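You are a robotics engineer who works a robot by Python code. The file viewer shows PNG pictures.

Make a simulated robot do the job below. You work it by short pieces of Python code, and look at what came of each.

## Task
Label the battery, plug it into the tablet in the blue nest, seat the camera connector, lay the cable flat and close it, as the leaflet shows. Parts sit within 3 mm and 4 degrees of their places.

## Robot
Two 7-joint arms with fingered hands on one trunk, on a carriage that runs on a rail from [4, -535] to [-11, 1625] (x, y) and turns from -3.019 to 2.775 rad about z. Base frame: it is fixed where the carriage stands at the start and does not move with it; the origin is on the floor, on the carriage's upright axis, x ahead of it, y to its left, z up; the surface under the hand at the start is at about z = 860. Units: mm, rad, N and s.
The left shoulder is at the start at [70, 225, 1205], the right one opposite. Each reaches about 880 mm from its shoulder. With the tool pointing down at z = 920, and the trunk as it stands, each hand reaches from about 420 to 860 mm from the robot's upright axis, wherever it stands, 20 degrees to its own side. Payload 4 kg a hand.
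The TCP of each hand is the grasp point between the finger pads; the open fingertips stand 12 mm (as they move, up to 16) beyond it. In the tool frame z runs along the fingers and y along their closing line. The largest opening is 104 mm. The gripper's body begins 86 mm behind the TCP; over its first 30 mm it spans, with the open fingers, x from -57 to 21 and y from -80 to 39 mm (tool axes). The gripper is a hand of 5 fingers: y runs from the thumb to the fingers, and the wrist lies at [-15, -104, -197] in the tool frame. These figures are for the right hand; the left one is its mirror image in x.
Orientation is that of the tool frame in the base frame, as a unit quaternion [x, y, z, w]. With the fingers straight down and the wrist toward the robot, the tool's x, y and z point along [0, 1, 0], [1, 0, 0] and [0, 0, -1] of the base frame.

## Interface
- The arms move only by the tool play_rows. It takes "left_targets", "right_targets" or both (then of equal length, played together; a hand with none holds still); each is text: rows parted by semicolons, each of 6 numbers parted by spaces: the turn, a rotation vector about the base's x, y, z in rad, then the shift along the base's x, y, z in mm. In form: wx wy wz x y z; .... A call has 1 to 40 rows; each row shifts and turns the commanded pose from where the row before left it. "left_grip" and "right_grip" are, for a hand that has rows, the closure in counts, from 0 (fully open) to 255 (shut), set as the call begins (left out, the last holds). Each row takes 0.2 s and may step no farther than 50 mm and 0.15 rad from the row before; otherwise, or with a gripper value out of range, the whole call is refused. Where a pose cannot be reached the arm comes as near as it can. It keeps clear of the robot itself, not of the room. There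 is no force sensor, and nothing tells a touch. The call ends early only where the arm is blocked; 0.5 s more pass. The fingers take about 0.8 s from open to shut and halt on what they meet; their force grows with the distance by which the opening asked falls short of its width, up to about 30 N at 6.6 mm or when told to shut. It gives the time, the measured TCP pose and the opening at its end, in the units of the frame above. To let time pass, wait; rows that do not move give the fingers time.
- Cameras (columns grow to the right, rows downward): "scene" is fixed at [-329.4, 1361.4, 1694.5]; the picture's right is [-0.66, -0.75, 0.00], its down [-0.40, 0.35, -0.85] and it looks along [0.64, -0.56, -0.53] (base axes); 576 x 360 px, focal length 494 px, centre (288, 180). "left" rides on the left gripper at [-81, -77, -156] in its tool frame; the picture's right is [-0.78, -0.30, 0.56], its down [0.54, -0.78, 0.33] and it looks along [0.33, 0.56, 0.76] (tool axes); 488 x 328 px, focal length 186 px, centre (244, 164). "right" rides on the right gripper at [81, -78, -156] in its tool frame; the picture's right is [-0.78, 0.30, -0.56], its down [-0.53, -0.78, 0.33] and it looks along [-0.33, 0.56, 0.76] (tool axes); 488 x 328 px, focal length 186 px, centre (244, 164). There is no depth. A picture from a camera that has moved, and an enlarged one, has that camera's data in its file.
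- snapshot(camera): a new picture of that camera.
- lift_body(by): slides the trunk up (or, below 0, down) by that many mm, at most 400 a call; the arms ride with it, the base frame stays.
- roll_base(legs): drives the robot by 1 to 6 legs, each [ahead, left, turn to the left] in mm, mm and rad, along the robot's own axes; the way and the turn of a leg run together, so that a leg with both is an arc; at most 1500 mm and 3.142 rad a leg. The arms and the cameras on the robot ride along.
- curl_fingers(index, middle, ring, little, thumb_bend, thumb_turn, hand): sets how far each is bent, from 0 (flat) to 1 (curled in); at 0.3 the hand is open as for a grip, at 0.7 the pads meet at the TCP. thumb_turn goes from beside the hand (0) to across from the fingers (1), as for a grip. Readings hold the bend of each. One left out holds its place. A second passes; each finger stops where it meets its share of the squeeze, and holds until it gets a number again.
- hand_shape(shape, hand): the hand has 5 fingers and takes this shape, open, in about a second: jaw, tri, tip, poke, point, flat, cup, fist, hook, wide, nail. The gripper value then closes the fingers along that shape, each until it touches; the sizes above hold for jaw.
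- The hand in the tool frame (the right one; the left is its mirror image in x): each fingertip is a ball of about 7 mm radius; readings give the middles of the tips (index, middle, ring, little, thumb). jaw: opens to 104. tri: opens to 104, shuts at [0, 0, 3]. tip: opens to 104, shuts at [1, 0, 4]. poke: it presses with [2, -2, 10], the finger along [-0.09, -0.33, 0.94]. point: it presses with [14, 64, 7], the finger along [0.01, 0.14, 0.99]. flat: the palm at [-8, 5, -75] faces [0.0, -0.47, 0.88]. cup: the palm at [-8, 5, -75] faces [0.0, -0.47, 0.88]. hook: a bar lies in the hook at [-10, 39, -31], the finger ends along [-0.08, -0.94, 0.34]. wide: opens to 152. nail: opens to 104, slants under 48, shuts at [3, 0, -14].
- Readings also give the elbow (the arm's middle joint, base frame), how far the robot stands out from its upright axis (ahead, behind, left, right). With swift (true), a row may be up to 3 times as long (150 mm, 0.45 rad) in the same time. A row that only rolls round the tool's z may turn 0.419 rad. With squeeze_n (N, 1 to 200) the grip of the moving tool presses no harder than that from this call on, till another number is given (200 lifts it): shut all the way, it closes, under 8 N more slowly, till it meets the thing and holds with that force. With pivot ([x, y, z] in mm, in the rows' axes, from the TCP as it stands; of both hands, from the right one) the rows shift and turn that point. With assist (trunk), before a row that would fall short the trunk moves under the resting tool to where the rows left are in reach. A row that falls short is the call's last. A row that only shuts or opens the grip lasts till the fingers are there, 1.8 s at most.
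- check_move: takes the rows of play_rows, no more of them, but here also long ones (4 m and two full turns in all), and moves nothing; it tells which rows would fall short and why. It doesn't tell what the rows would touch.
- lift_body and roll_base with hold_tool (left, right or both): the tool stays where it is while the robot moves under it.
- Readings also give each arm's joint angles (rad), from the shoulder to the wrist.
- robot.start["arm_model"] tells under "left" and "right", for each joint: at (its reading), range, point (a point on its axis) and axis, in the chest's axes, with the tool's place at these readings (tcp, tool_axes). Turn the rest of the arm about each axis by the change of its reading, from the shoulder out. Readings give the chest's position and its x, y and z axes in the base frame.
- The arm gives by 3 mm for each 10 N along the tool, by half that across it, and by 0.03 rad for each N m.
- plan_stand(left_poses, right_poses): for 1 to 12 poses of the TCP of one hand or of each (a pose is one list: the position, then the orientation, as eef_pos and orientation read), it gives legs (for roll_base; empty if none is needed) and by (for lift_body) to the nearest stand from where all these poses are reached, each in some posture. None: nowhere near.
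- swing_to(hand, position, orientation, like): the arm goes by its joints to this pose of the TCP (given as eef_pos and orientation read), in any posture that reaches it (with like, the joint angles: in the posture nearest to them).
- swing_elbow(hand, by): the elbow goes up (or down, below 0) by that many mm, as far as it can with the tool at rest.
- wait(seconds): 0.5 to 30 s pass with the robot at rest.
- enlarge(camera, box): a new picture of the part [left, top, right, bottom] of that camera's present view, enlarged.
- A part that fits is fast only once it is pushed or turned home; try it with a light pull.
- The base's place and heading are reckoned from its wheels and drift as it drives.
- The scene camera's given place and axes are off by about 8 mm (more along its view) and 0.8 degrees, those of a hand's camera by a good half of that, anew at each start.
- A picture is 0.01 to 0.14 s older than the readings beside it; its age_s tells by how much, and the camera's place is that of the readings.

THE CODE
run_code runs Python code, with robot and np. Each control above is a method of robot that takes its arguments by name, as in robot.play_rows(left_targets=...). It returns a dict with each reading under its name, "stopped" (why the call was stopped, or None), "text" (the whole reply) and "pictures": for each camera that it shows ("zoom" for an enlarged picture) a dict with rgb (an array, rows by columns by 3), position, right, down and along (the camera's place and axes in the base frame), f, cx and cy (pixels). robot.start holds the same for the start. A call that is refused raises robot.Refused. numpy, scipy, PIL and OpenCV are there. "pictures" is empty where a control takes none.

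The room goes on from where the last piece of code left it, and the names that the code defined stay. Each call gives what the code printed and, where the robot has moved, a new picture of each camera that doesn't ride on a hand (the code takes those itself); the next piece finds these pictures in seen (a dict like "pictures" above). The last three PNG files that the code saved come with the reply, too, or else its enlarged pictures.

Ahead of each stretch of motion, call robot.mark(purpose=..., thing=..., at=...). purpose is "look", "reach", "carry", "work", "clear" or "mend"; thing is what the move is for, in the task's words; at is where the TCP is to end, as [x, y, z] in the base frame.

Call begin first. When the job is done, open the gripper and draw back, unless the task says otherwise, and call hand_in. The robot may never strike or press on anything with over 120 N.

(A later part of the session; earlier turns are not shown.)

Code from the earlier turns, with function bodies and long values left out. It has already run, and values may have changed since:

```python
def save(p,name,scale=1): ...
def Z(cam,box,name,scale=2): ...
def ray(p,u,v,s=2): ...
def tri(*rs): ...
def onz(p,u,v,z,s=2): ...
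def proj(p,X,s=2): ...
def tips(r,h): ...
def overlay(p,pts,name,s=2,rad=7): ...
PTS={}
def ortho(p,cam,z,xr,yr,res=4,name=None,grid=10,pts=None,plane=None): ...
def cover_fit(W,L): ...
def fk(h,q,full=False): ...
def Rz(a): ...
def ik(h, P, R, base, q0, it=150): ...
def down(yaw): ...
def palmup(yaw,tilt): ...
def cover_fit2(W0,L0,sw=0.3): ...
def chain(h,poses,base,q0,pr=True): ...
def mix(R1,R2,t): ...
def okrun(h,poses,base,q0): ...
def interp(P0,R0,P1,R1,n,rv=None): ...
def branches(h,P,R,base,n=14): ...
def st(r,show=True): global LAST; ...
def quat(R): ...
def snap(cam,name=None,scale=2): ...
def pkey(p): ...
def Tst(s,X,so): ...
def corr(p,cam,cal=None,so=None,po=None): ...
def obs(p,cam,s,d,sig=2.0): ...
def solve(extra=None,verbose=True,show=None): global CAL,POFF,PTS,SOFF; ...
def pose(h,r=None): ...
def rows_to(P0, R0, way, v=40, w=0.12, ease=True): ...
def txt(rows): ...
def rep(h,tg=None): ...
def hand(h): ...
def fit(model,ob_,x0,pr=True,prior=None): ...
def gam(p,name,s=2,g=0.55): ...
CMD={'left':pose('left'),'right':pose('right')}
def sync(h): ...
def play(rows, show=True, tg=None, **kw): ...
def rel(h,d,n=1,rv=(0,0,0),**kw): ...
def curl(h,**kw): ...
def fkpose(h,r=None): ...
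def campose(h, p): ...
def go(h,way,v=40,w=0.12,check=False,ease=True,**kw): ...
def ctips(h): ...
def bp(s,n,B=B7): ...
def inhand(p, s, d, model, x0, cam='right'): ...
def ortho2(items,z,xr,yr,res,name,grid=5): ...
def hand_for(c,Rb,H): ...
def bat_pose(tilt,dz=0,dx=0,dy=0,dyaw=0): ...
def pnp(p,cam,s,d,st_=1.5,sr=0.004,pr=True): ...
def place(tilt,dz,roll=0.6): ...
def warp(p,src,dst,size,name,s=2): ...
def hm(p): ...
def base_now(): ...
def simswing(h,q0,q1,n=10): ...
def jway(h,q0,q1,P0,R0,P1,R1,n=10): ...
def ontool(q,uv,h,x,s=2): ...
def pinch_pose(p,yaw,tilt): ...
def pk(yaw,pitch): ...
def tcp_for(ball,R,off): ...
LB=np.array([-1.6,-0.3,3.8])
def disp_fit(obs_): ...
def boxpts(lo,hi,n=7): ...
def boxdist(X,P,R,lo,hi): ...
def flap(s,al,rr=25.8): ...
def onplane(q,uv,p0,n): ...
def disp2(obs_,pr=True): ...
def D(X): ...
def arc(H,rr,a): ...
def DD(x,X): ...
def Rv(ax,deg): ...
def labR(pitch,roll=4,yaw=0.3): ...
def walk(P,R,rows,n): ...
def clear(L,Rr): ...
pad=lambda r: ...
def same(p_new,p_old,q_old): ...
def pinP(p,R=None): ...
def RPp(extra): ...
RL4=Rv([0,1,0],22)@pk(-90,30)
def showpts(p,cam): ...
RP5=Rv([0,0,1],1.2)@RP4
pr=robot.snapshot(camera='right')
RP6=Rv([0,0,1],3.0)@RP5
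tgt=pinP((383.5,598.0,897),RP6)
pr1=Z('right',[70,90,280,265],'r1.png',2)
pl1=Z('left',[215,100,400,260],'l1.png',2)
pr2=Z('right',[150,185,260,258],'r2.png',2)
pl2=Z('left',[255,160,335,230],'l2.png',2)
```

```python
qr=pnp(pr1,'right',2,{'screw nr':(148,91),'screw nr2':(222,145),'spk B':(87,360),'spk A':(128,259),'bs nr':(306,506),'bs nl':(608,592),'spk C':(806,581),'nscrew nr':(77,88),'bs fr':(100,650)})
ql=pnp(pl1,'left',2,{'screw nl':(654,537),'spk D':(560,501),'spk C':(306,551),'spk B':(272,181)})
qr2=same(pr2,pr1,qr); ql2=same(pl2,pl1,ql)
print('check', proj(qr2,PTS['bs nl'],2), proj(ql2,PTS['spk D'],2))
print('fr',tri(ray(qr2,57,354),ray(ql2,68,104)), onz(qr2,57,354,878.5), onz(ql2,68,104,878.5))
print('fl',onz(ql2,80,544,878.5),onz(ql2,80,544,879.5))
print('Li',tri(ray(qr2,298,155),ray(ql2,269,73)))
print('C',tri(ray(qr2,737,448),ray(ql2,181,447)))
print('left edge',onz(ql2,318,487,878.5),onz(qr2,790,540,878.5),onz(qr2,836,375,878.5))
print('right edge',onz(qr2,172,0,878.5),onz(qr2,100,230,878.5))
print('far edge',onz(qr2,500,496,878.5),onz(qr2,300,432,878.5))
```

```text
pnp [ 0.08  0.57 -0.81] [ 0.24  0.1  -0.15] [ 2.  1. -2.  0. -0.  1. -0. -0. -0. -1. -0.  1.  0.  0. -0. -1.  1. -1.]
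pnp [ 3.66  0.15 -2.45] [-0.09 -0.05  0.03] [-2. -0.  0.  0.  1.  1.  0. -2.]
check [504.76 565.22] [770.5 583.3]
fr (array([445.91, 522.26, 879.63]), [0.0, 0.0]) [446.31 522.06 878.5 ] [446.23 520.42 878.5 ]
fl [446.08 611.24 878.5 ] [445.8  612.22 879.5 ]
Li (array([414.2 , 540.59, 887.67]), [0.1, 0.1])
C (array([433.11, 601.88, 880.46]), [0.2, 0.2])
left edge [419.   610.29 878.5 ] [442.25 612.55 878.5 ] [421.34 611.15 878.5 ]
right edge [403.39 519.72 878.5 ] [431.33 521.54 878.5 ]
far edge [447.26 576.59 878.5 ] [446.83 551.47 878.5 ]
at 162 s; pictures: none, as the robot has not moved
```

```python
Pa=tcp_for((435,598,890),RL4,LB); Pb=tcp_for((434,597.5,878.3),RL4,LB)
print(clear((Pb,RL4),CMD['right']))
robot.mark(purpose='work',thing='label',at=[float(x) for x in Pb])
r=go('left',[(Pa,RL4),(Pb,RL4)],v=[10,4])
print(tips(r,'left')[0])
pr1=Z('right',[70,90,280,265],'r1.png',2)
pr2=Z('right',[150,185,260,258],'r2.png',2); gam(pr2,'r2.png',2,0.55)
pl2=Z('left',[255,150,345,230],'l2.png',2); gam(pl2,'l2.png',2,0.55)
```

```text
(28, 0, 15)
t 163.8 stopped None left [437.1 598.5 885.7] gap 0.4 q [1.543, 0.86, -2.196, 1.613, -0.003, 0.869, 1.44] chest z 1200.1
   err [ 0.33 -0.64  4.81] [-0.25  0.03 -0.13]
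[434.51 595.93 884.12]
at 164 s; pictures: scene, r1.png, r2.png, l2.png
```

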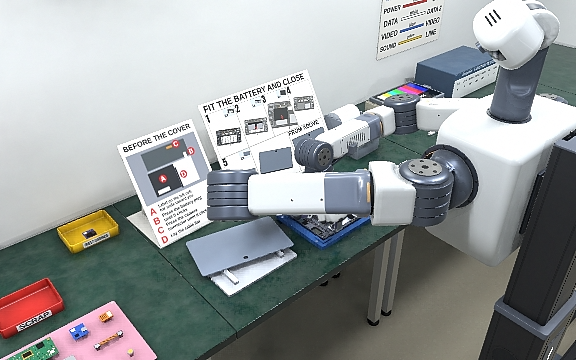

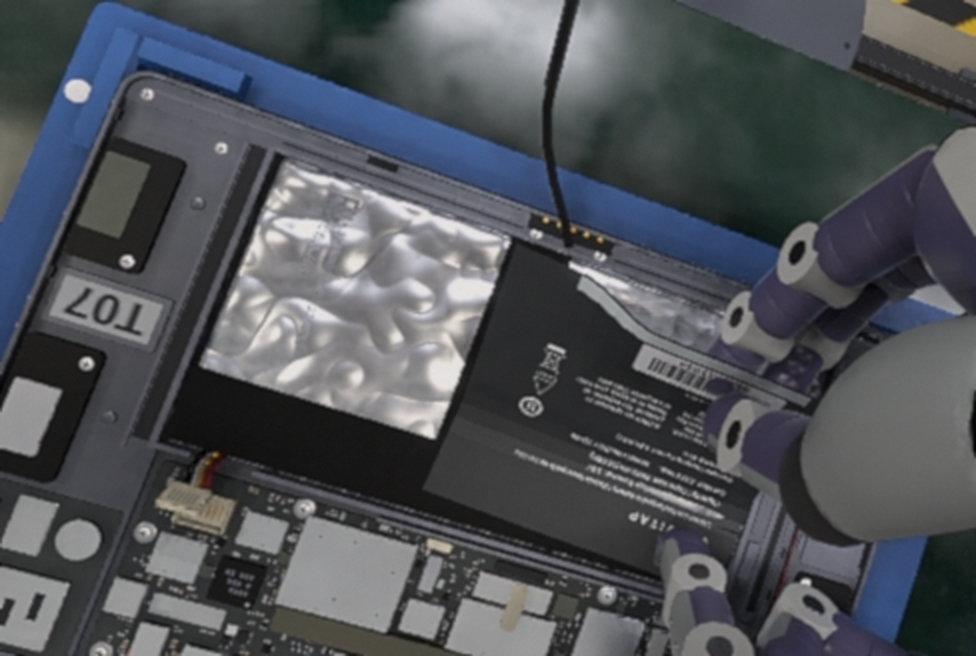

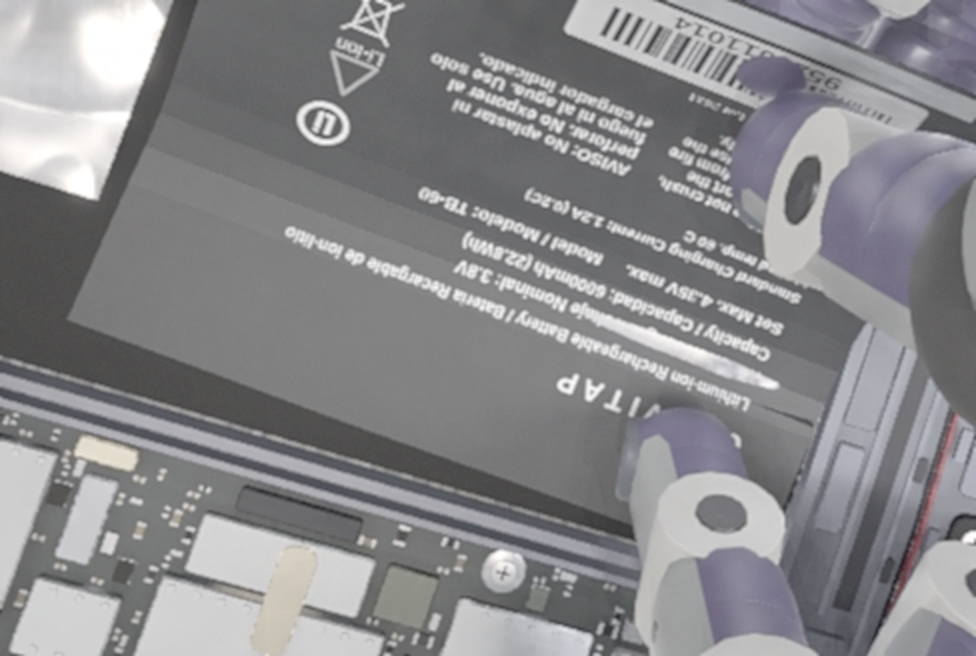

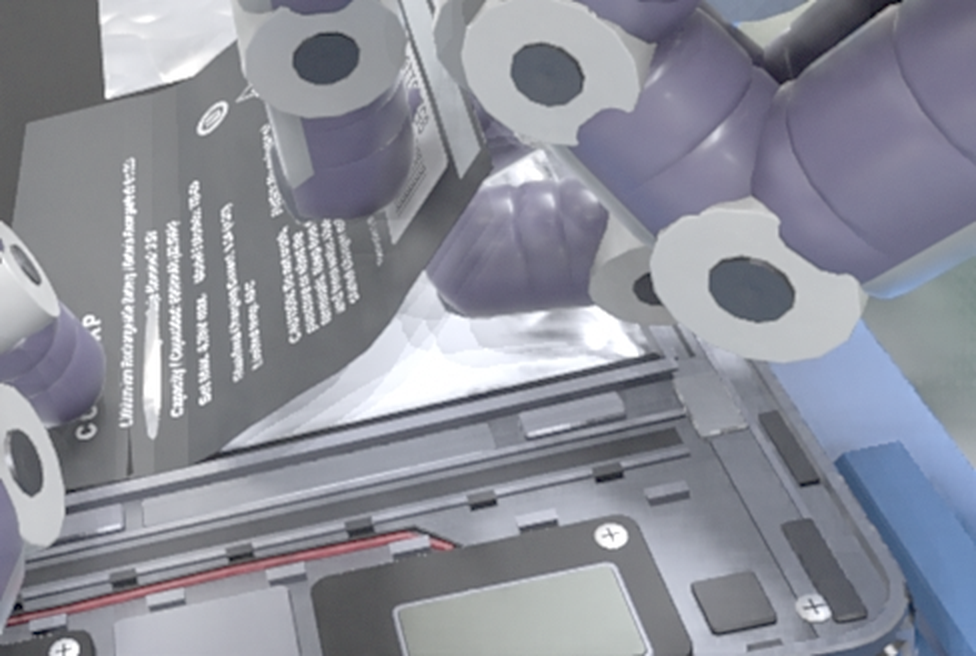

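```python
qr=pnp(pr1,'right',2,{'screw nr':(147,94),'screw nr2':(221,148),'spk B':(86,363),'spk A':(127,262),'bs nr':(305,508),'bs nl':(607,594),'spk C':(805,583),'nscrew nr':(76,91),'bs fr':(99,653)})
qr2=same(pr2,pr1,qr)
ql2=pnp(pl2,'left',2,{'screw nl':(814,608),'spk D':(611,535),'spk C':(64,650)})
print('check', proj(qr2,PTS['bs nl'],2))
print('fr',tri(ray(qr2,67,319),ray(ql2,27,122)), onz(qr2,67,319,878.3), onz(ql2,27,122,878.3))
print('far edge',onz(qr2,628,525,878.3),onz(qr2,400,444,878.3))
print('right edge',onz(qr2,130,182,878.3),onz(qr2,146,148,878.3), onz(ql2,107,98,878.3))
print('left edge',onz(qr2,812,428,878.3),onz(qr2,790,492,878.3),onz(ql2,130,474,878.3),onz(ql2,218,455,878.3))
print('bat far edge',onz(qr2,0,357,877.7),onz(qr2,600,535,877.7))
```

```text
pnp [ 0.33 -0.3  -0.52] [ 0.05  0.2  -0.02] [ 2.  1. -2.  0. -0.  1. -1. -0.  0. -0. -0.  1.  0.  0. -0. -1.  1. -1.]
pnp [ 1.49 -0.72 -2.41] [ 0.02 -0.07  0.01] [-3.  0.  4. -0. -0.  0.]
check [502.32 569.93]
fr (array([441.98, 521.42, 876.89]), [0.0, 0.0]) [441.52 521.67 878.3 ] [441.47 523.95 878.3 ]
far edge [445.59 592.75 878.3 ] [444.19 563.15 878.3 ]
right edge [424.33 522.76 878.3 ] [420.01 523.07 878.3 ] [427.61 522.98 878.3 ]
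left edge [427.81 610.65 878.3 ] [436.08 610.68 878.3 ] [427.23 611.05 878.3 ] [416.8  611.11 878.3 ]
bat far edge [448.08 516.04 877.7 ] [447.92 589.97 877.7 ]
at 164 s; pictures: none, as the robot has not moved
```

```python
RP7=Rv([0,0,1],3.0)@RP6
tgt=pinP((384.0,594.6,896.5),RP7)
robot.mark(purpose='work',thing='label',at=[float(x) for x in tgt[0]])
r=go('right',[tgt],v=2.0,w=0.03)
rep('left',CMD['left'])
pr1=Z('right',[70,90,280,265],'r1.png',2)
pr2=Z('right',[150,185,260,258],'r2.png',2); gam(pr2,'r2.png',2,0.55)
pl2=Z('left',[255,150,345,230],'l2.png',2); gam(pl2,'l2.png',2,0.55)
```

```text
t 165.6 stopped None right [387.8 592.6 903.7] gap 4.9 q [1.342, -0.18, -1.592, 1.431, 1.531, -1.744, -1.321] chest z 1200.0
   err [-0.69 -0.08  3.05] [-0.03  0.11 -0.11]
t 165.6 stopped None left [436.8 597.3 886.7] gap 0.4 q [1.543, 0.859, -2.194, 1.613, -0.002, 0.867, 1.44] chest z 1200.0
   err [ 0.03 -1.84  5.81] [-0.39  0.04 -0.1 ]
at 166 s; pictures: scene, r1.png, r2.png, l2.png
```

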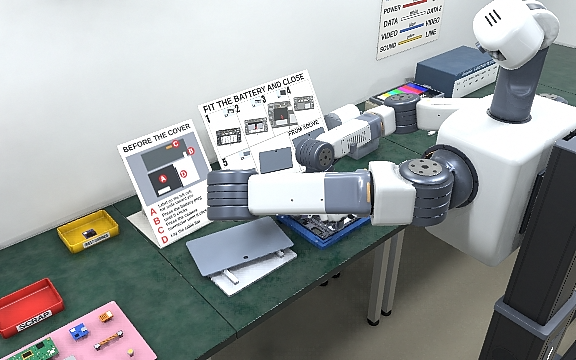

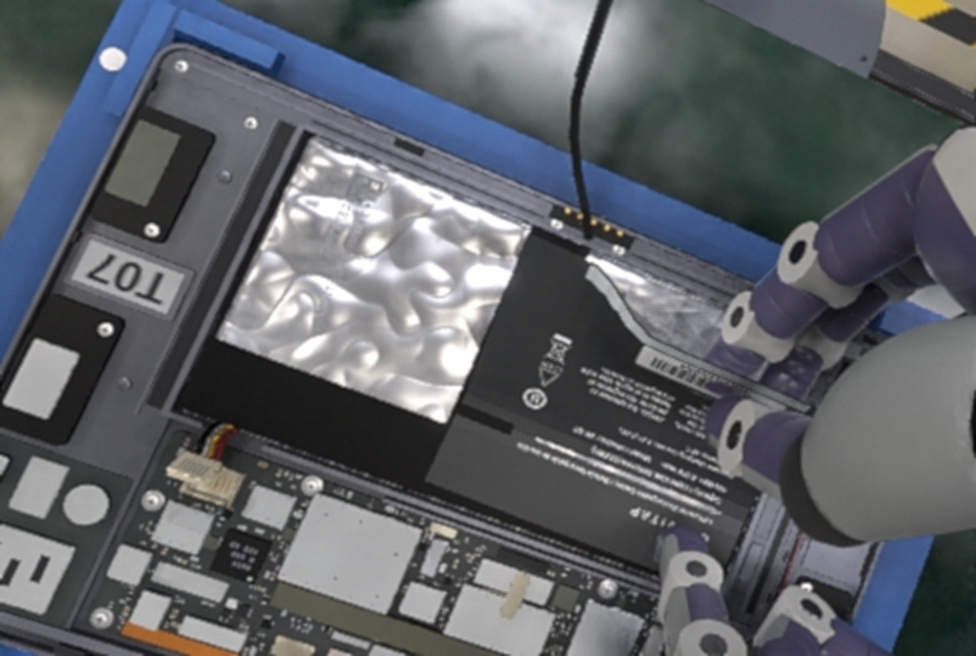

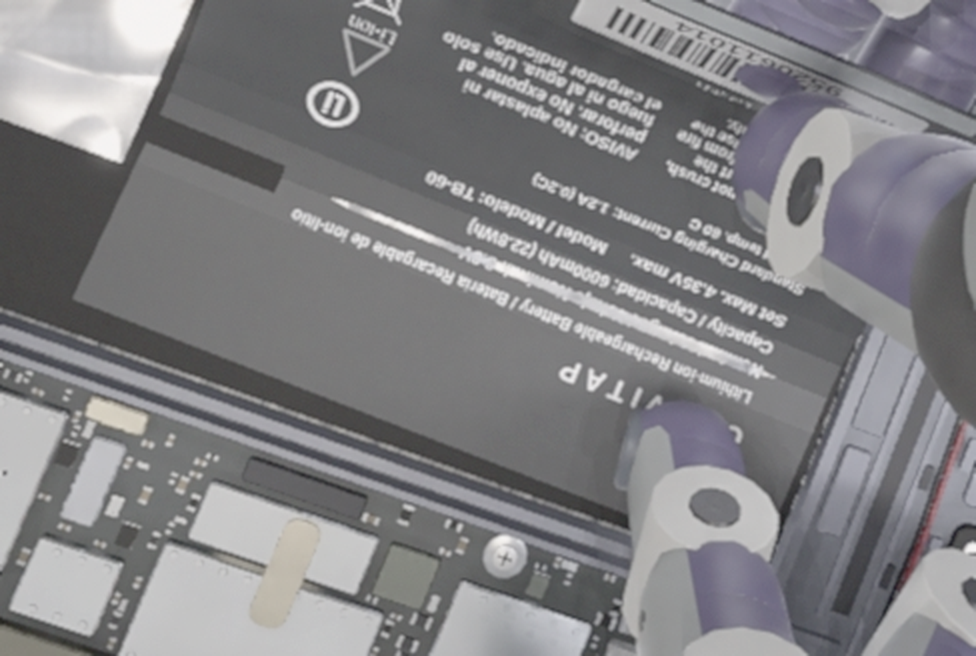

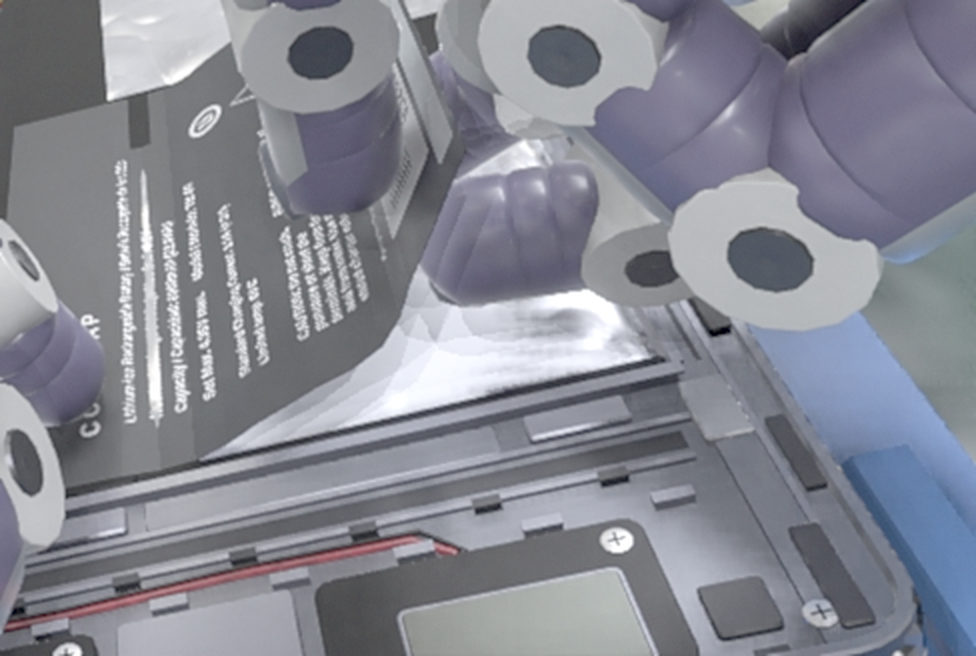

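```python
qr=pnp(pr1,'right',2,{'screw nr':(181,66),'screw nr2':(250,123),'spk B':(105,329),'spk A':(151,230),'bs nr':(312,485),'bs nl':(608,589),'spk C':(806,586),'nscrew nr':(112,59),'bs fr':(100,618)})
qr2=same(pr2,pr1,qr)
ql2=pnp(pl2,'left',2,{'screw nl':(820,612),'spk D':(617,539),'spk C':(67,653)})
print('check', proj(qr2,PTS['bs nl'],2))
print('fr',tri(ray(qr2,73,297),ray(ql2,14,127)), onz(qr2,73,297,878.0), onz(ql2,14,127,878.0))
print('far edge',onz(qr2,628,523,878),onz(qr2,400,430,878))
print('right edge',onz(qr2,146,143,878),onz(qr2,160,115,878), onz(ql2,127,99,878))
print('left edge',onz(qr2,826,420,878),onz(qr2,782,515,878),onz(ql2,130,474,878),onz(ql2,200,459,878))
print('bat far edge',onz(qr2,0,308,877.7),onz(qr2,600,525,877.7))
print('bat right cell corner',onz(qr2,122,164,877.7),onz(qr2,0,120,877.7),onz(qr2,195,10,877.7))
```

```text
pnp [0.15 1.7  0.04] [ 0.18  0.17 -0.13] [ 2.  0. -1. -0. -0.  0.  0. -0.  1. -0. -1. -0.  0.  2. -1. -1.  1. -0.]
pnp [ 2.16 -1.35 -2.9 ] [0.   0.   0.13] [-3.  0.  3. -1.  0.  1.]
check [504.05 555.2 ]
fr (array([444.45, 520.95, 876.9 ]), [0.1, 0.1]) [443.95 521.14 878.  ] [444.17 522.87 878.  ]
far edge [446.5  592.66 878.  ] [445.4  562.47 878.  ]
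right edge [424.44 521.54 878.  ] [420.83 521.69 878.  ] [424.61 523.4  878.  ]
left edge [426.49 610.96 878.  ] [439.22 610.31 878.  ] [427.62 610.12 878.  ] [419.28 610.18 878.  ]
bat far edge [448.07 514.04 877.7 ] [447.97 589.58 877.7 ]
bat right cell corner [427.77 519.96 877.7 ] [428.01 505.26 877.7 ] [407.97 520.37 877.7 ]
at 166 s; pictures: none, as the robot has not moved
```

```python
p=Z('scene',[115,125,225,235],'s1.png',2)
p=Z('scene',[255,85,315,135],'s2.png',2)
import os; print(sorted([f for f in os.listdir('.') if f.endswith('.png')]))
```

```text
['a.png', 'b.png', 'c.png', 'cov.png', 'd1.png', 'd2.png', 'd3.png', 'd4.png', 'l1.png', 'l2.png', 'r1.png', 'r2.png', 'r_full.png', 's1.png', 's2.png']
at 166 s; pictures: s1.png, s2.png
```

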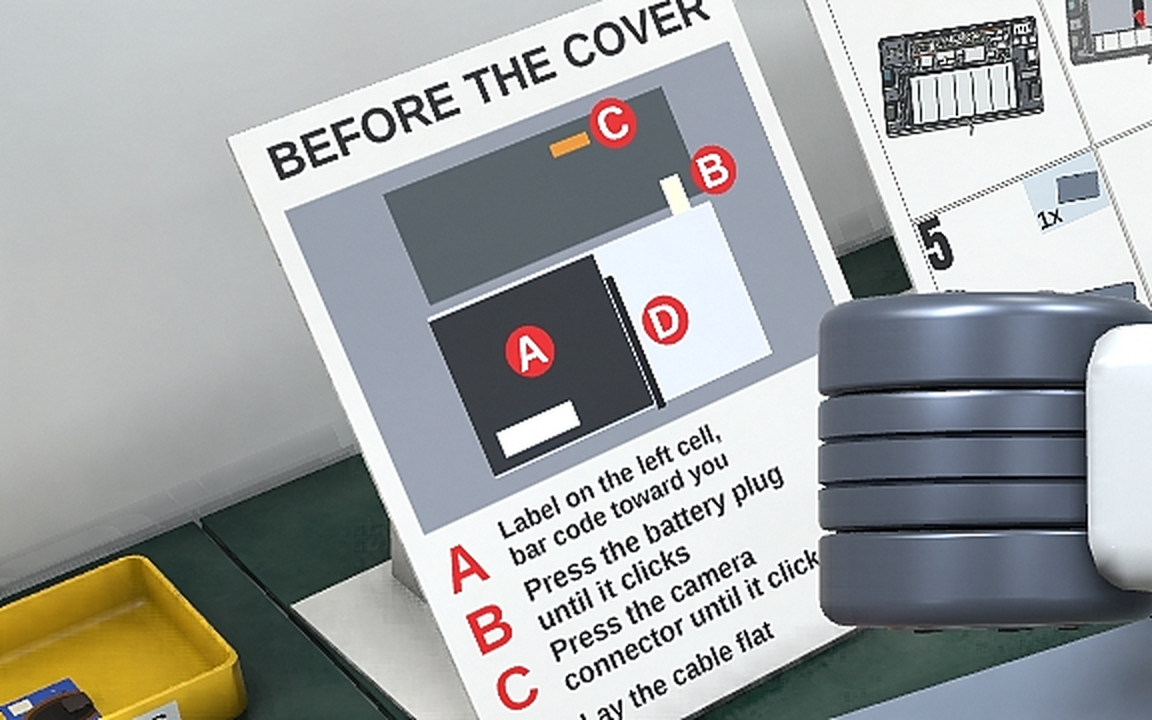

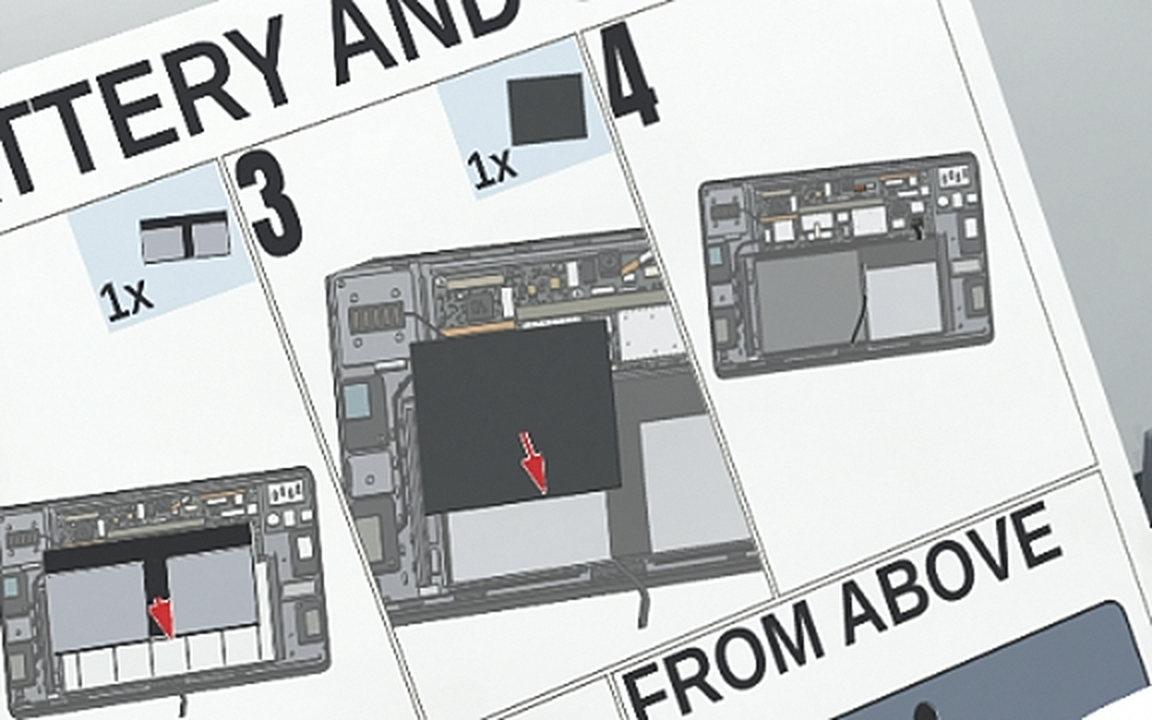

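```python
RP8=Rv([0,0,1],1.0)@RP7
tgt=pinP((384.3,592.4,898.0),RP8)
robot.mark(purpose='work',thing='label',at=[float(x) for x in tgt[0]])
r=go('right',[tgt],v=2.0,w=0.03)
rep('left',CMD['left'])
print(tips(r,'right'))
pr1=Z('right',[70,90,280,265],'r1.png',2)
pr2=Z('right',[150,185,260,258],'r2.png',2); gam(pr2,'r2.png',2,0.55)
pl2=Z('left',[250,150,345,230],'l2.png',2); gam(pl2,'l2.png',2,0.55)
```

```text
t 166.7 stopped None right [387.4 590.4 903.1] gap 4.9 q [1.346, -0.175, -1.592, 1.442, 1.529, -1.745, -1.333] chest z 1200.0
   err [-1.42 -0.16  0.95] [ 0.15 -0.04 -0.21]
t 166.7 stopped None left [436.8 597.  886.4] gap 0.4 q [1.543, 0.859, -2.194, 1.613, -0.002, 0.867, 1.44] chest z 1200.0
   err [ 0.03 -2.14  5.51] [-0.27 -0.   -0.24]
[[383.1  582.31 899.55]
 [381.92 599.53 894.55]
 [367.55 631.03 954.66]
 [367.41 643.37 956.42]
 [394.33 589.45 904.73]]
at 167 s; pictures: scene, r1.png, r2.png, l2.png
```

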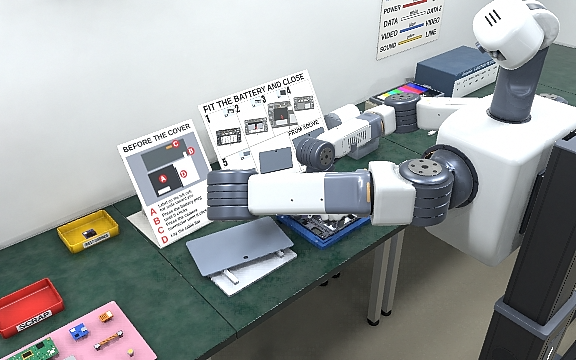

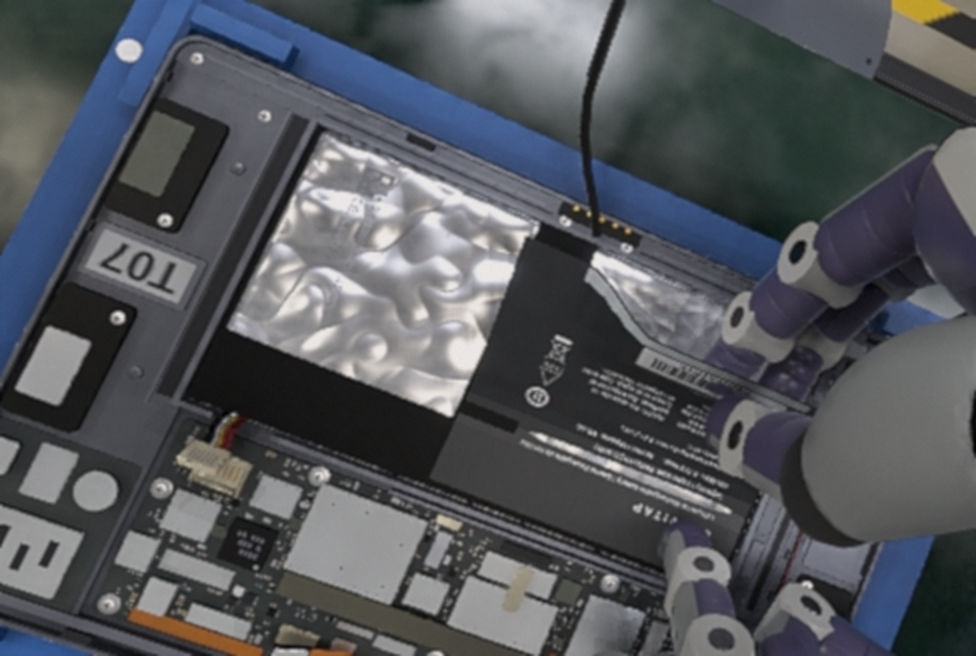

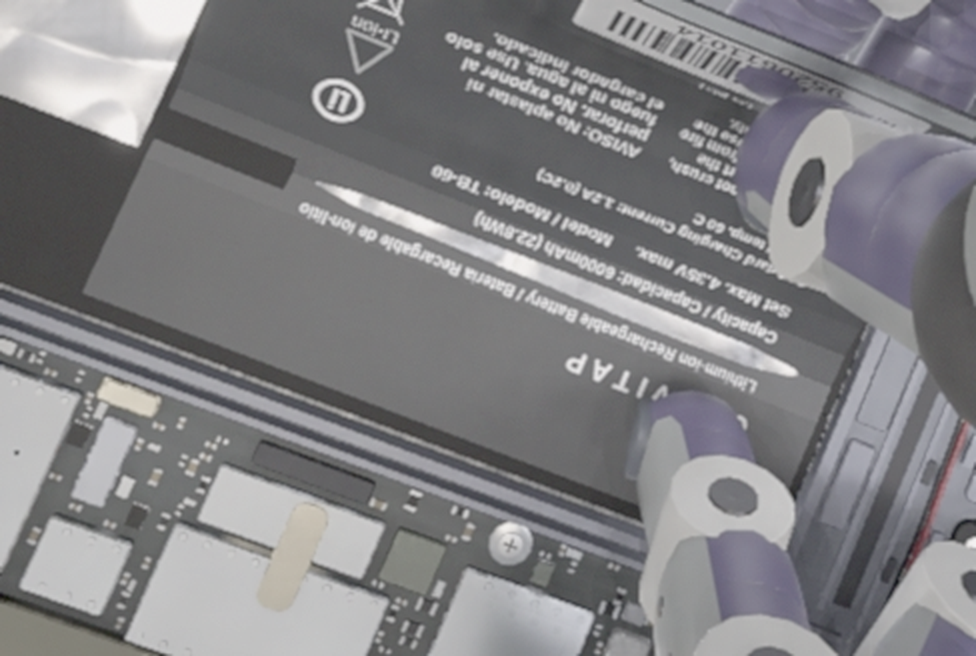

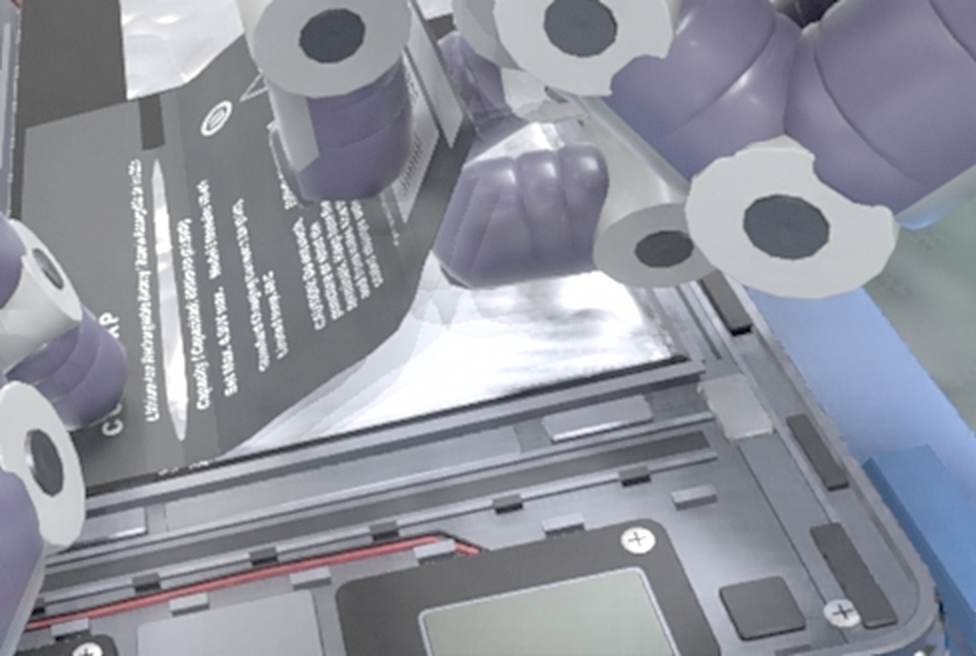

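```python
qr=pnp(pr1,'right',2,{'screw nr':(196,58),'screw nr2':(264,116),'spk B':(118,318),'spk A':(164,220),'bs nr':(319,477),'bs nl':(610,583),'spk C':(807,585),'nscrew nr':(128,50),'bs fr':(108,603)})
qr2=same(pr2,pr1,qr)
ql2=pnp(pl2,'left',2,{'screw nl':(841,612),'spk D':(638,539),'spk C':(87,653)})
print('check', proj(qr2,PTS['bs nl'],2))
print('fr',tri(ray(qr2,83,292),ray(ql2,26,128)), onz(qr2,83,292,878.0), onz(ql2,26,128,878.0))
print('far edge',onz(qr2,640,518,878),onz(qr2,400,422,878))
print('right edge',onz(qr2,154,140,878),onz(qr2,169,108,878), onz(ql2,138,98,878))
print('left edge',onz(qr2,845,362,878),onz(qr2,790,490,878),onz(ql2,130,480,878),onz(ql2,222,455,878))
print('bat far edge',onz(qr2,0,286,877.7),onz(qr2,600,510,877.7))
print('bat right cell corner',onz(qr2,138,147,877.7),onz(qr2,0,97,877.7))
```

```text
pnp [ 0.09  0.62 -0.85] [ 0.08  0.13 -0.06] [ 3.  1. -1. -0. -1. -0.  0.  0.  1. -2. -0.  1. -0.  1. -1. -1.  1.  0.]
pnp [ 2.12 -1.23 -2.86] [0.   0.   0.13] [-3.  0.  3. -1.  0.  1.]
check [509.7  542.19]
fr (array([445.86, 521.12, 877.11]), [0.1, 0.1]) [445.5  521.26 878.  ] [445.58 522.69 878.  ]
far edge [446.81 593.74 878.  ] [446.38 561.75 878.  ]
right edge [426.1  521.25 878.  ] [421.97 521.26 878.  ] [426.13 522.47 878.  ]
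left edge [419.86 610.04 878.  ] [437.05 609.97 878.  ] [430.05 610.41 878.  ] [419.02 609.64 878.  ]
bat far edge [448.37 512.3  877.7 ] [447.74 588.77 877.7 ]
bat right cell corner [427.62 519.87 877.7 ] [428.16 503.09 877.7 ]
at 167 s; pictures: none, as the robot has not moved
```

```python
tgt=(CMD['right'][0]+np.array([0,0,3.5]),RP8)
robot.mark(purpose='clear',thing='label',at=[float(x) for x in tgt[0]])
rows=[np.array([0,0,0,0,0,z]) for z in (0.5,1.2,1.2,0.6,0)]
r=play({'right':rows},right_grip=188)
rep('left',CMD['left'])
print(tips(r,'right'))
pr1=Z('right',[70,90,280,265],'r1.png',2)
pr2=Z('right',[150,150,290,258],'r2.png',2); gam(pr2,'r2.png',2,0.55)
pl2=Z('left',[250,130,370,230],'l2.png',2); gam(pl2,'l2.png',2,0.55)
```

```text
t 169.1 stopped None right [389.5 591.  906.6] gap 27.8 q [1.351, -0.175, -1.585, 1.443, 1.534, -1.752, -1.332] chest z 1200.0
   err [0.68 0.44 0.95] [-0.   -0.03 -0.25]
t 169.1 stopped None left [436.3 597.2 886.8] gap 0.4 q [1.543, 0.859, -2.196, 1.613, -0.003, 0.867, 1.44] chest z 1200.0
   err [-0.47 -1.94  5.91] [-0.27 -0.   -0.24]
[[371.71 581.97 894.91]
 [374.04 599.02 891.18]
 [374.05 630.24 951.58]
 [373.66 641.97 955.  ]
 [408.88 588.99 913.76]]
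at 169 s; pictures: scene, r1.png, r2.png, l2.png
```

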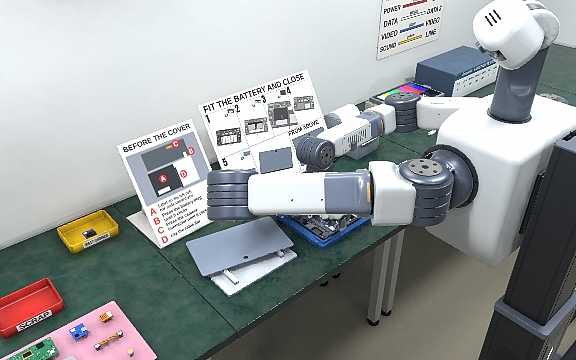

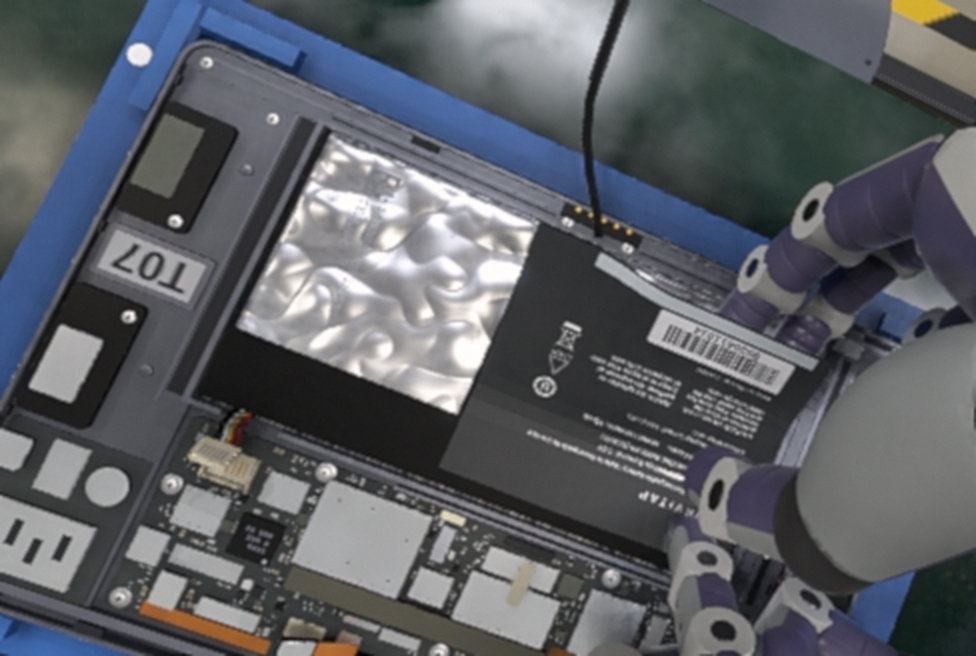

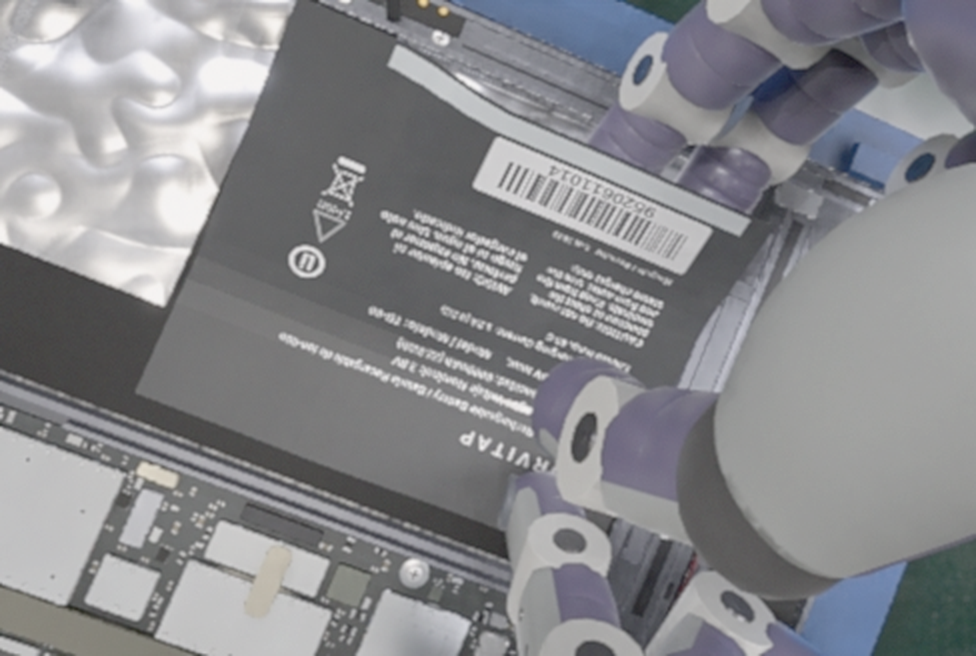

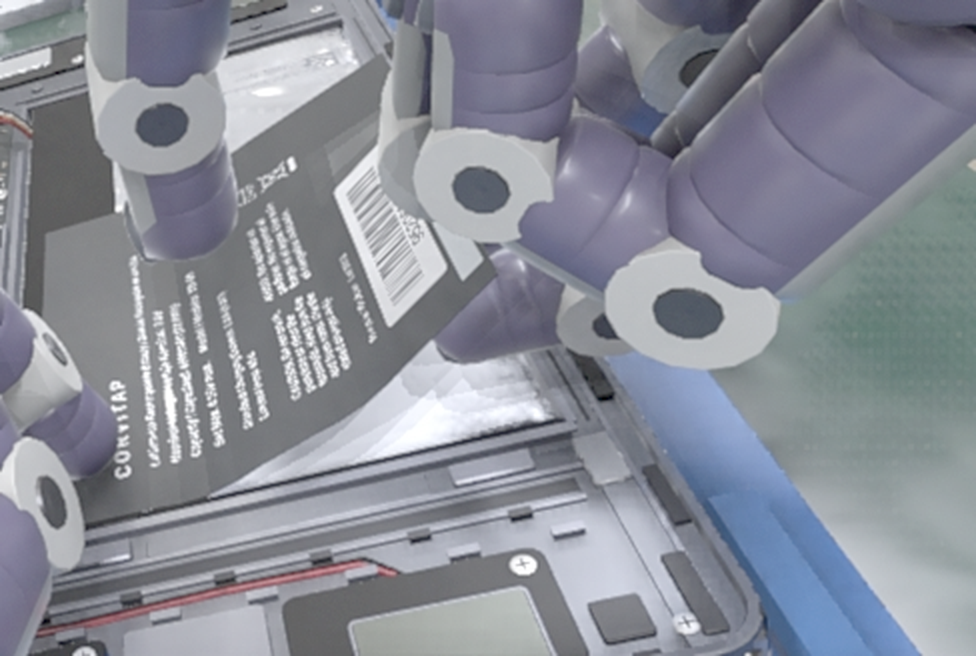

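```python
qr=pnp(pr1,'right',2,{'screw nr':(206,63),'screw nr2':(273,119),'spk B':(128,317),'spk A':(175,220),'bs nr':(326,473),'bs nl':(611,577),'nscrew nr':(139,55),'bs fr':(120,597),'bs m':(438,652)})
qr2=same(pr2,pr1,qr)
ql2=pnp(pl2,'left',2,{'screw nl':(686,623),'spk D':(523,564),'spk C':(85,655)})
print('check', proj(qr2,PTS['bs nl'],2))
print('fr',tri(ray(qr2,136,393),ray(ql2,46,233)), onz(qr2,136,393,878.0), onz(ql2,46,233,878.0))
print('far edge',onz(qr2,500,525,878),onz(qr2,300,453,878))
print('right edge',onz(qr2,178,296,878))
print('left edge',onz(ql2,90,524,878),onz(ql2,210,496,878))
print('nl corner',tri(ray(qr2,778,226),ray(ql2,497,272)))
print('stripe left',tri(ray(qr2,742,236),ray(ql2,463,281)),tri(ray(qr2,752,217),ray(ql2,484,259)))
print('barcode fl',tri(ray(qr2,683,275),ray(ql2,391,326)),'barcode fr',tri(ray(qr2,472,187),ray(ql2,333,190)))
print('nr corner',tri(ray(qr2,298,-3),ray(ql2,383,55)))
```

```text
pnp [0.1  0.36 0.04] [ 0.07  0.06 -0.1 ] [ 2.  0. -2. -0.  1. -0. -0.  1.  0. -1. -1.  1. -1. -1.  0. -1.  0.  1.]
pnp [ 2.37 -1.06 -2.49] [ 0.02 -0.    0.14] [-3. -0.  3. -0.  0.  1.]
check [412.81 572.12]
fr (array([443.49, 521.94, 877.56]), [0.1, 0.1]) [443.27 522.   878.  ] [443.41 522.69 878.  ]
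far edge [441.68 591.38 878.  ] [442.66 552.54 878.  ]
right edge [425.   521.47 878.  ]
left edge [434.49 610.52 878.  ] [416.48 610.18 878.  ]
nl corner (array([371.66, 609.92, 904.33]), [0.7, 0.7])
stripe left (array([375.47, 605.75, 901.18]), [0.5, 0.5]) (array([372.07, 605.36, 903.55]), [0.7, 0.7])
barcode fl (array([385.65, 600.94, 893.07]), [0.2, 0.2]) barcode fr (array([386.34, 560.59, 893.06]), [0.4, 0.4])
nr corner (array([368.77, 521.24, 896.39]), [0.5, 0.5])
at 169 s; pictures: none, as the robot has not moved
```

```python
Pl=CMD['left'][0]; Pr=CMD['right'][0]
robot.mark(purpose='mend',thing='label',at=[float(x) for x in Pl+np.array([5.2,0,3])])
rl=[np.array([0,0,0,x,0,z]) for x,z in ((0.2,2),(1.0,1.0),(1.5,0),(1.5,0),(1.0,0))]
rr=[np.array([0,0,0,x,0,0]) for x in (0.2,1.0,1.5,1.5,0.8)]
r=play({'left':rl,'right':rr})
print(tips(r,'right')); print(tips(r,'left')[0])
pr1=Z('right',[70,90,280,265],'r1.png',2)
pr2=Z('right',[150,150,290,258],'r2.png',2); gam(pr2,'r2.png',2,0.55)
pl2=Z('left',[250,130,370,230],'l2.png',2); gam(pl2,'l2.png',2,0.55)
```

```text
t 170.2 stopped None left [439.8 597.6 886.5] gap 0.4 q [1.545, 0.853, -2.194, 1.6, -0.003, 0.873, 1.447] chest z 1200.0
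   err [-2.17 -1.54  2.61] [-0.25  0.03 -0.13]
t 170.2 stopped None right [392.7 591.2 906.8] gap 27.8 q [1.353, -0.175, -1.583, 1.429, 1.534, -1.754, -1.346] chest z 1200.0
   err [-1.12  0.64  1.15] [-0.07  0.05 -0.28]
[[374.89 582.16 895.15]
 [377.22 599.21 891.4 ]
 [377.34 630.5  951.75]
 [376.96 642.24 955.15]
 [412.08 589.19 913.94]]
[436.49 598.55 885.5 ]
at 170 s; pictures: scene, r1.png, r2.png, l2.png
```

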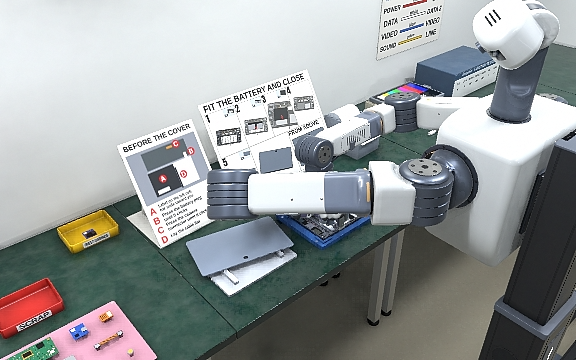

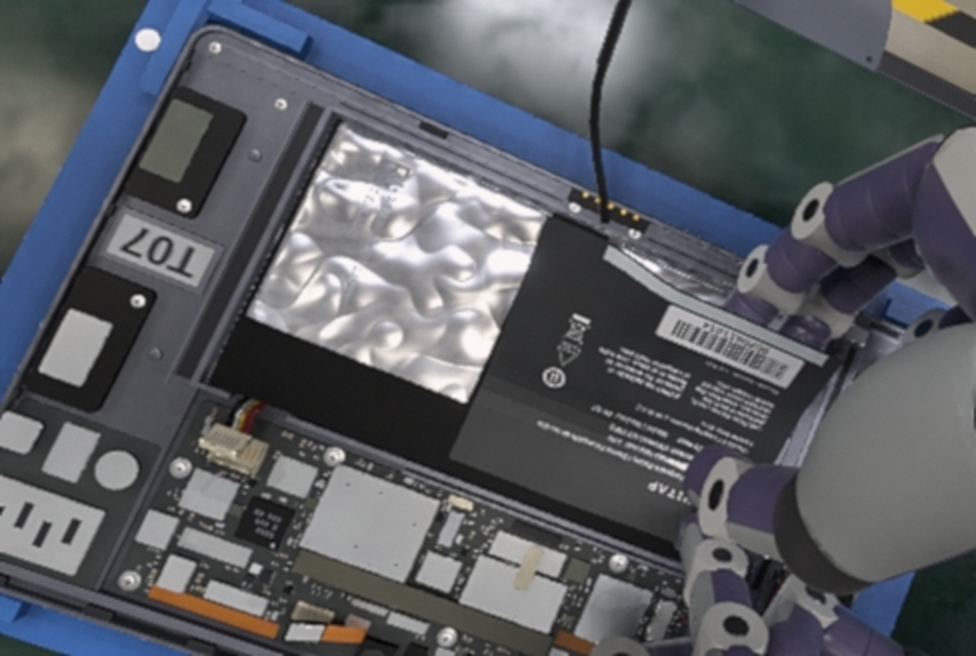

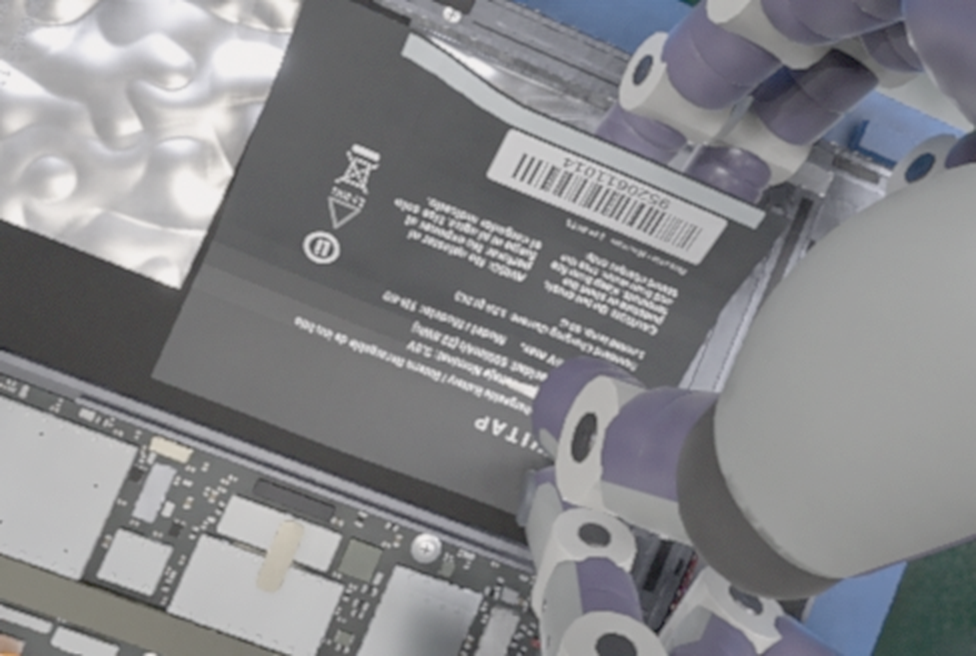

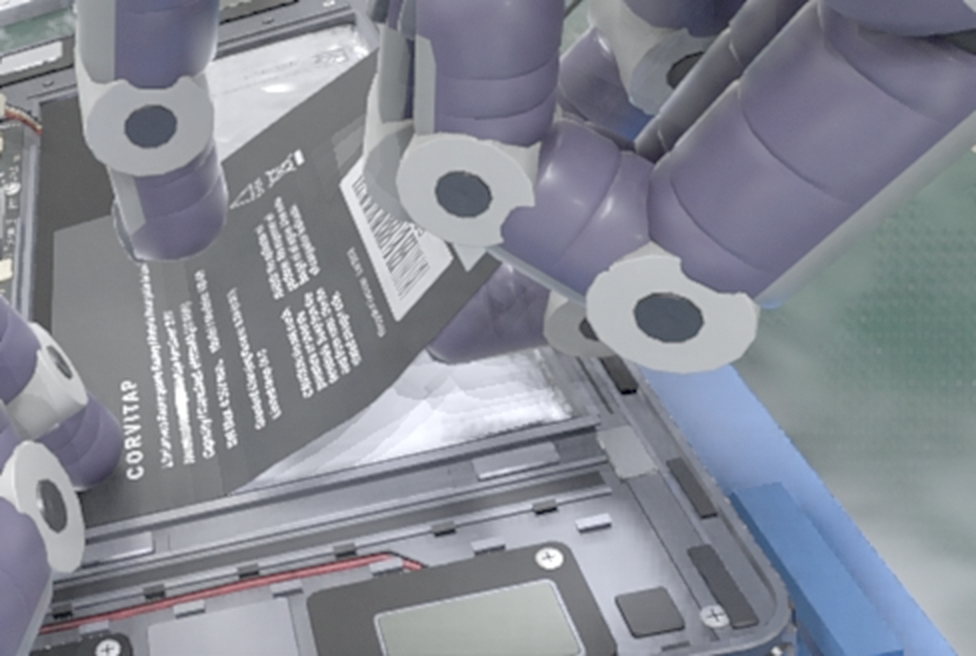

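```python
qr=pnp(pr1,'right',2,{'screw nr':(215,47),'screw nr2':(281,104),'spk B':(137,301),'spk A':(184,205),'bs nr':(334,456),'bs nl':(619,562),'nscrew nr':(148,40),'bs fr':(129,580),'bs m':(447,636)})
qr2=same(pr2,pr1,qr)
ql2=pnp(pl2,'left',2,{'screw nl':(713,616),'spk D':(548,558),'spk C':(110,649)})
print('check', proj(qr2,PTS['bs nl'],2))
print('fr',tri(ray(qr2,152,376),ray(ql2,54,230)), onz(qr2,152,376,878.0), onz(ql2,54,230,878.0))
print('far edge',onz(qr2,515,510,878),onz(qr2,300,431,878))
print('right edge',onz(qr2,192,285,878))
print('left edge',onz(ql2,90,527,878),onz(ql2,228,493,878))
print('barcode fl',tri(ray(qr2,699,269),ray(ql2,397,319)),'barcode fr',tri(ray(qr2,486,177),ray(ql2,340,183)))
print('bat far edge',onz(qr2,0,350,877.7),onz(qr2,500,530,877.7))
print('bat right cell corner',onz(qr2,179,289,877.7))
```

```text
pnp [ 0.25  1.27 -0.55] [ 0.16  0.07 -0.08] [ 2.  1. -2. -0.  1. -0. -0.  1.  1. -0. -1.  1. -1. -1.  0. -0. -0.  1.]
pnp [ 2.03  1.14 -1.26] [ 0.09 -0.05  0.07] [-2.  0.  4. -1. -0.  0.]
check [425.23 547.15]
fr (array([444.73, 522.95, 877.88]), [0.2, 0.2]) [444.46 522.97 878.  ] [444.93 523.05 878.  ]
far edge [443.14 592.62 878.  ] [444.   550.64 878.  ]
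right edge [427.22 522.58 878.  ]
left edge [437.78 611.38 878.  ] [417.11 610.61 878.  ]
barcode fl (array([388.21, 602.47, 895.05]), [0.0, 0.0]) barcode fr (array([388.49, 561.75, 894.51]), [0.2, 0.2])
bat far edge [449.82 497.7  877.7 ] [447.58 591.58 877.7 ]
bat right cell corner [428.79 520.78 877.7 ]
at 170 s; pictures: none, as the robot has not moved
```

```python
Pl=tcp_for((436.5,598,892.5),RL4,LB)
robot.mark(purpose='mend',thing='label',at=[float(x) for x in Pl])
r=go('left',[(CMD['left'][0]+np.array([-2,0,4]),RL4),(Pl,RL4)],v=4)
print(tips(r,'left')[0])
pr1=Z('right',[70,90,280,265],'r1.png',2)
pr2=Z('right',[150,150,290,258],'r2.png',2); gam(pr2,'r2.png',2,0.55)
pl2=Z('left',[250,130,370,230],'l2.png',2); gam(pl2,'l2.png',2,0.55)
```

```text
t 171.3 stopped None left [438.6 598.9 894.2] gap 0.4 q [1.573, 0.869, -2.201, 1.632, -0.014, 0.864, 1.468] chest z 1199.8
   err [-0.67 -0.74 -0.89] [ 0.07  0.15 -0.22]
[435.61 597.67 892.45]
at 171 s; pictures: scene, r1.png, r2.png, l2.png
```

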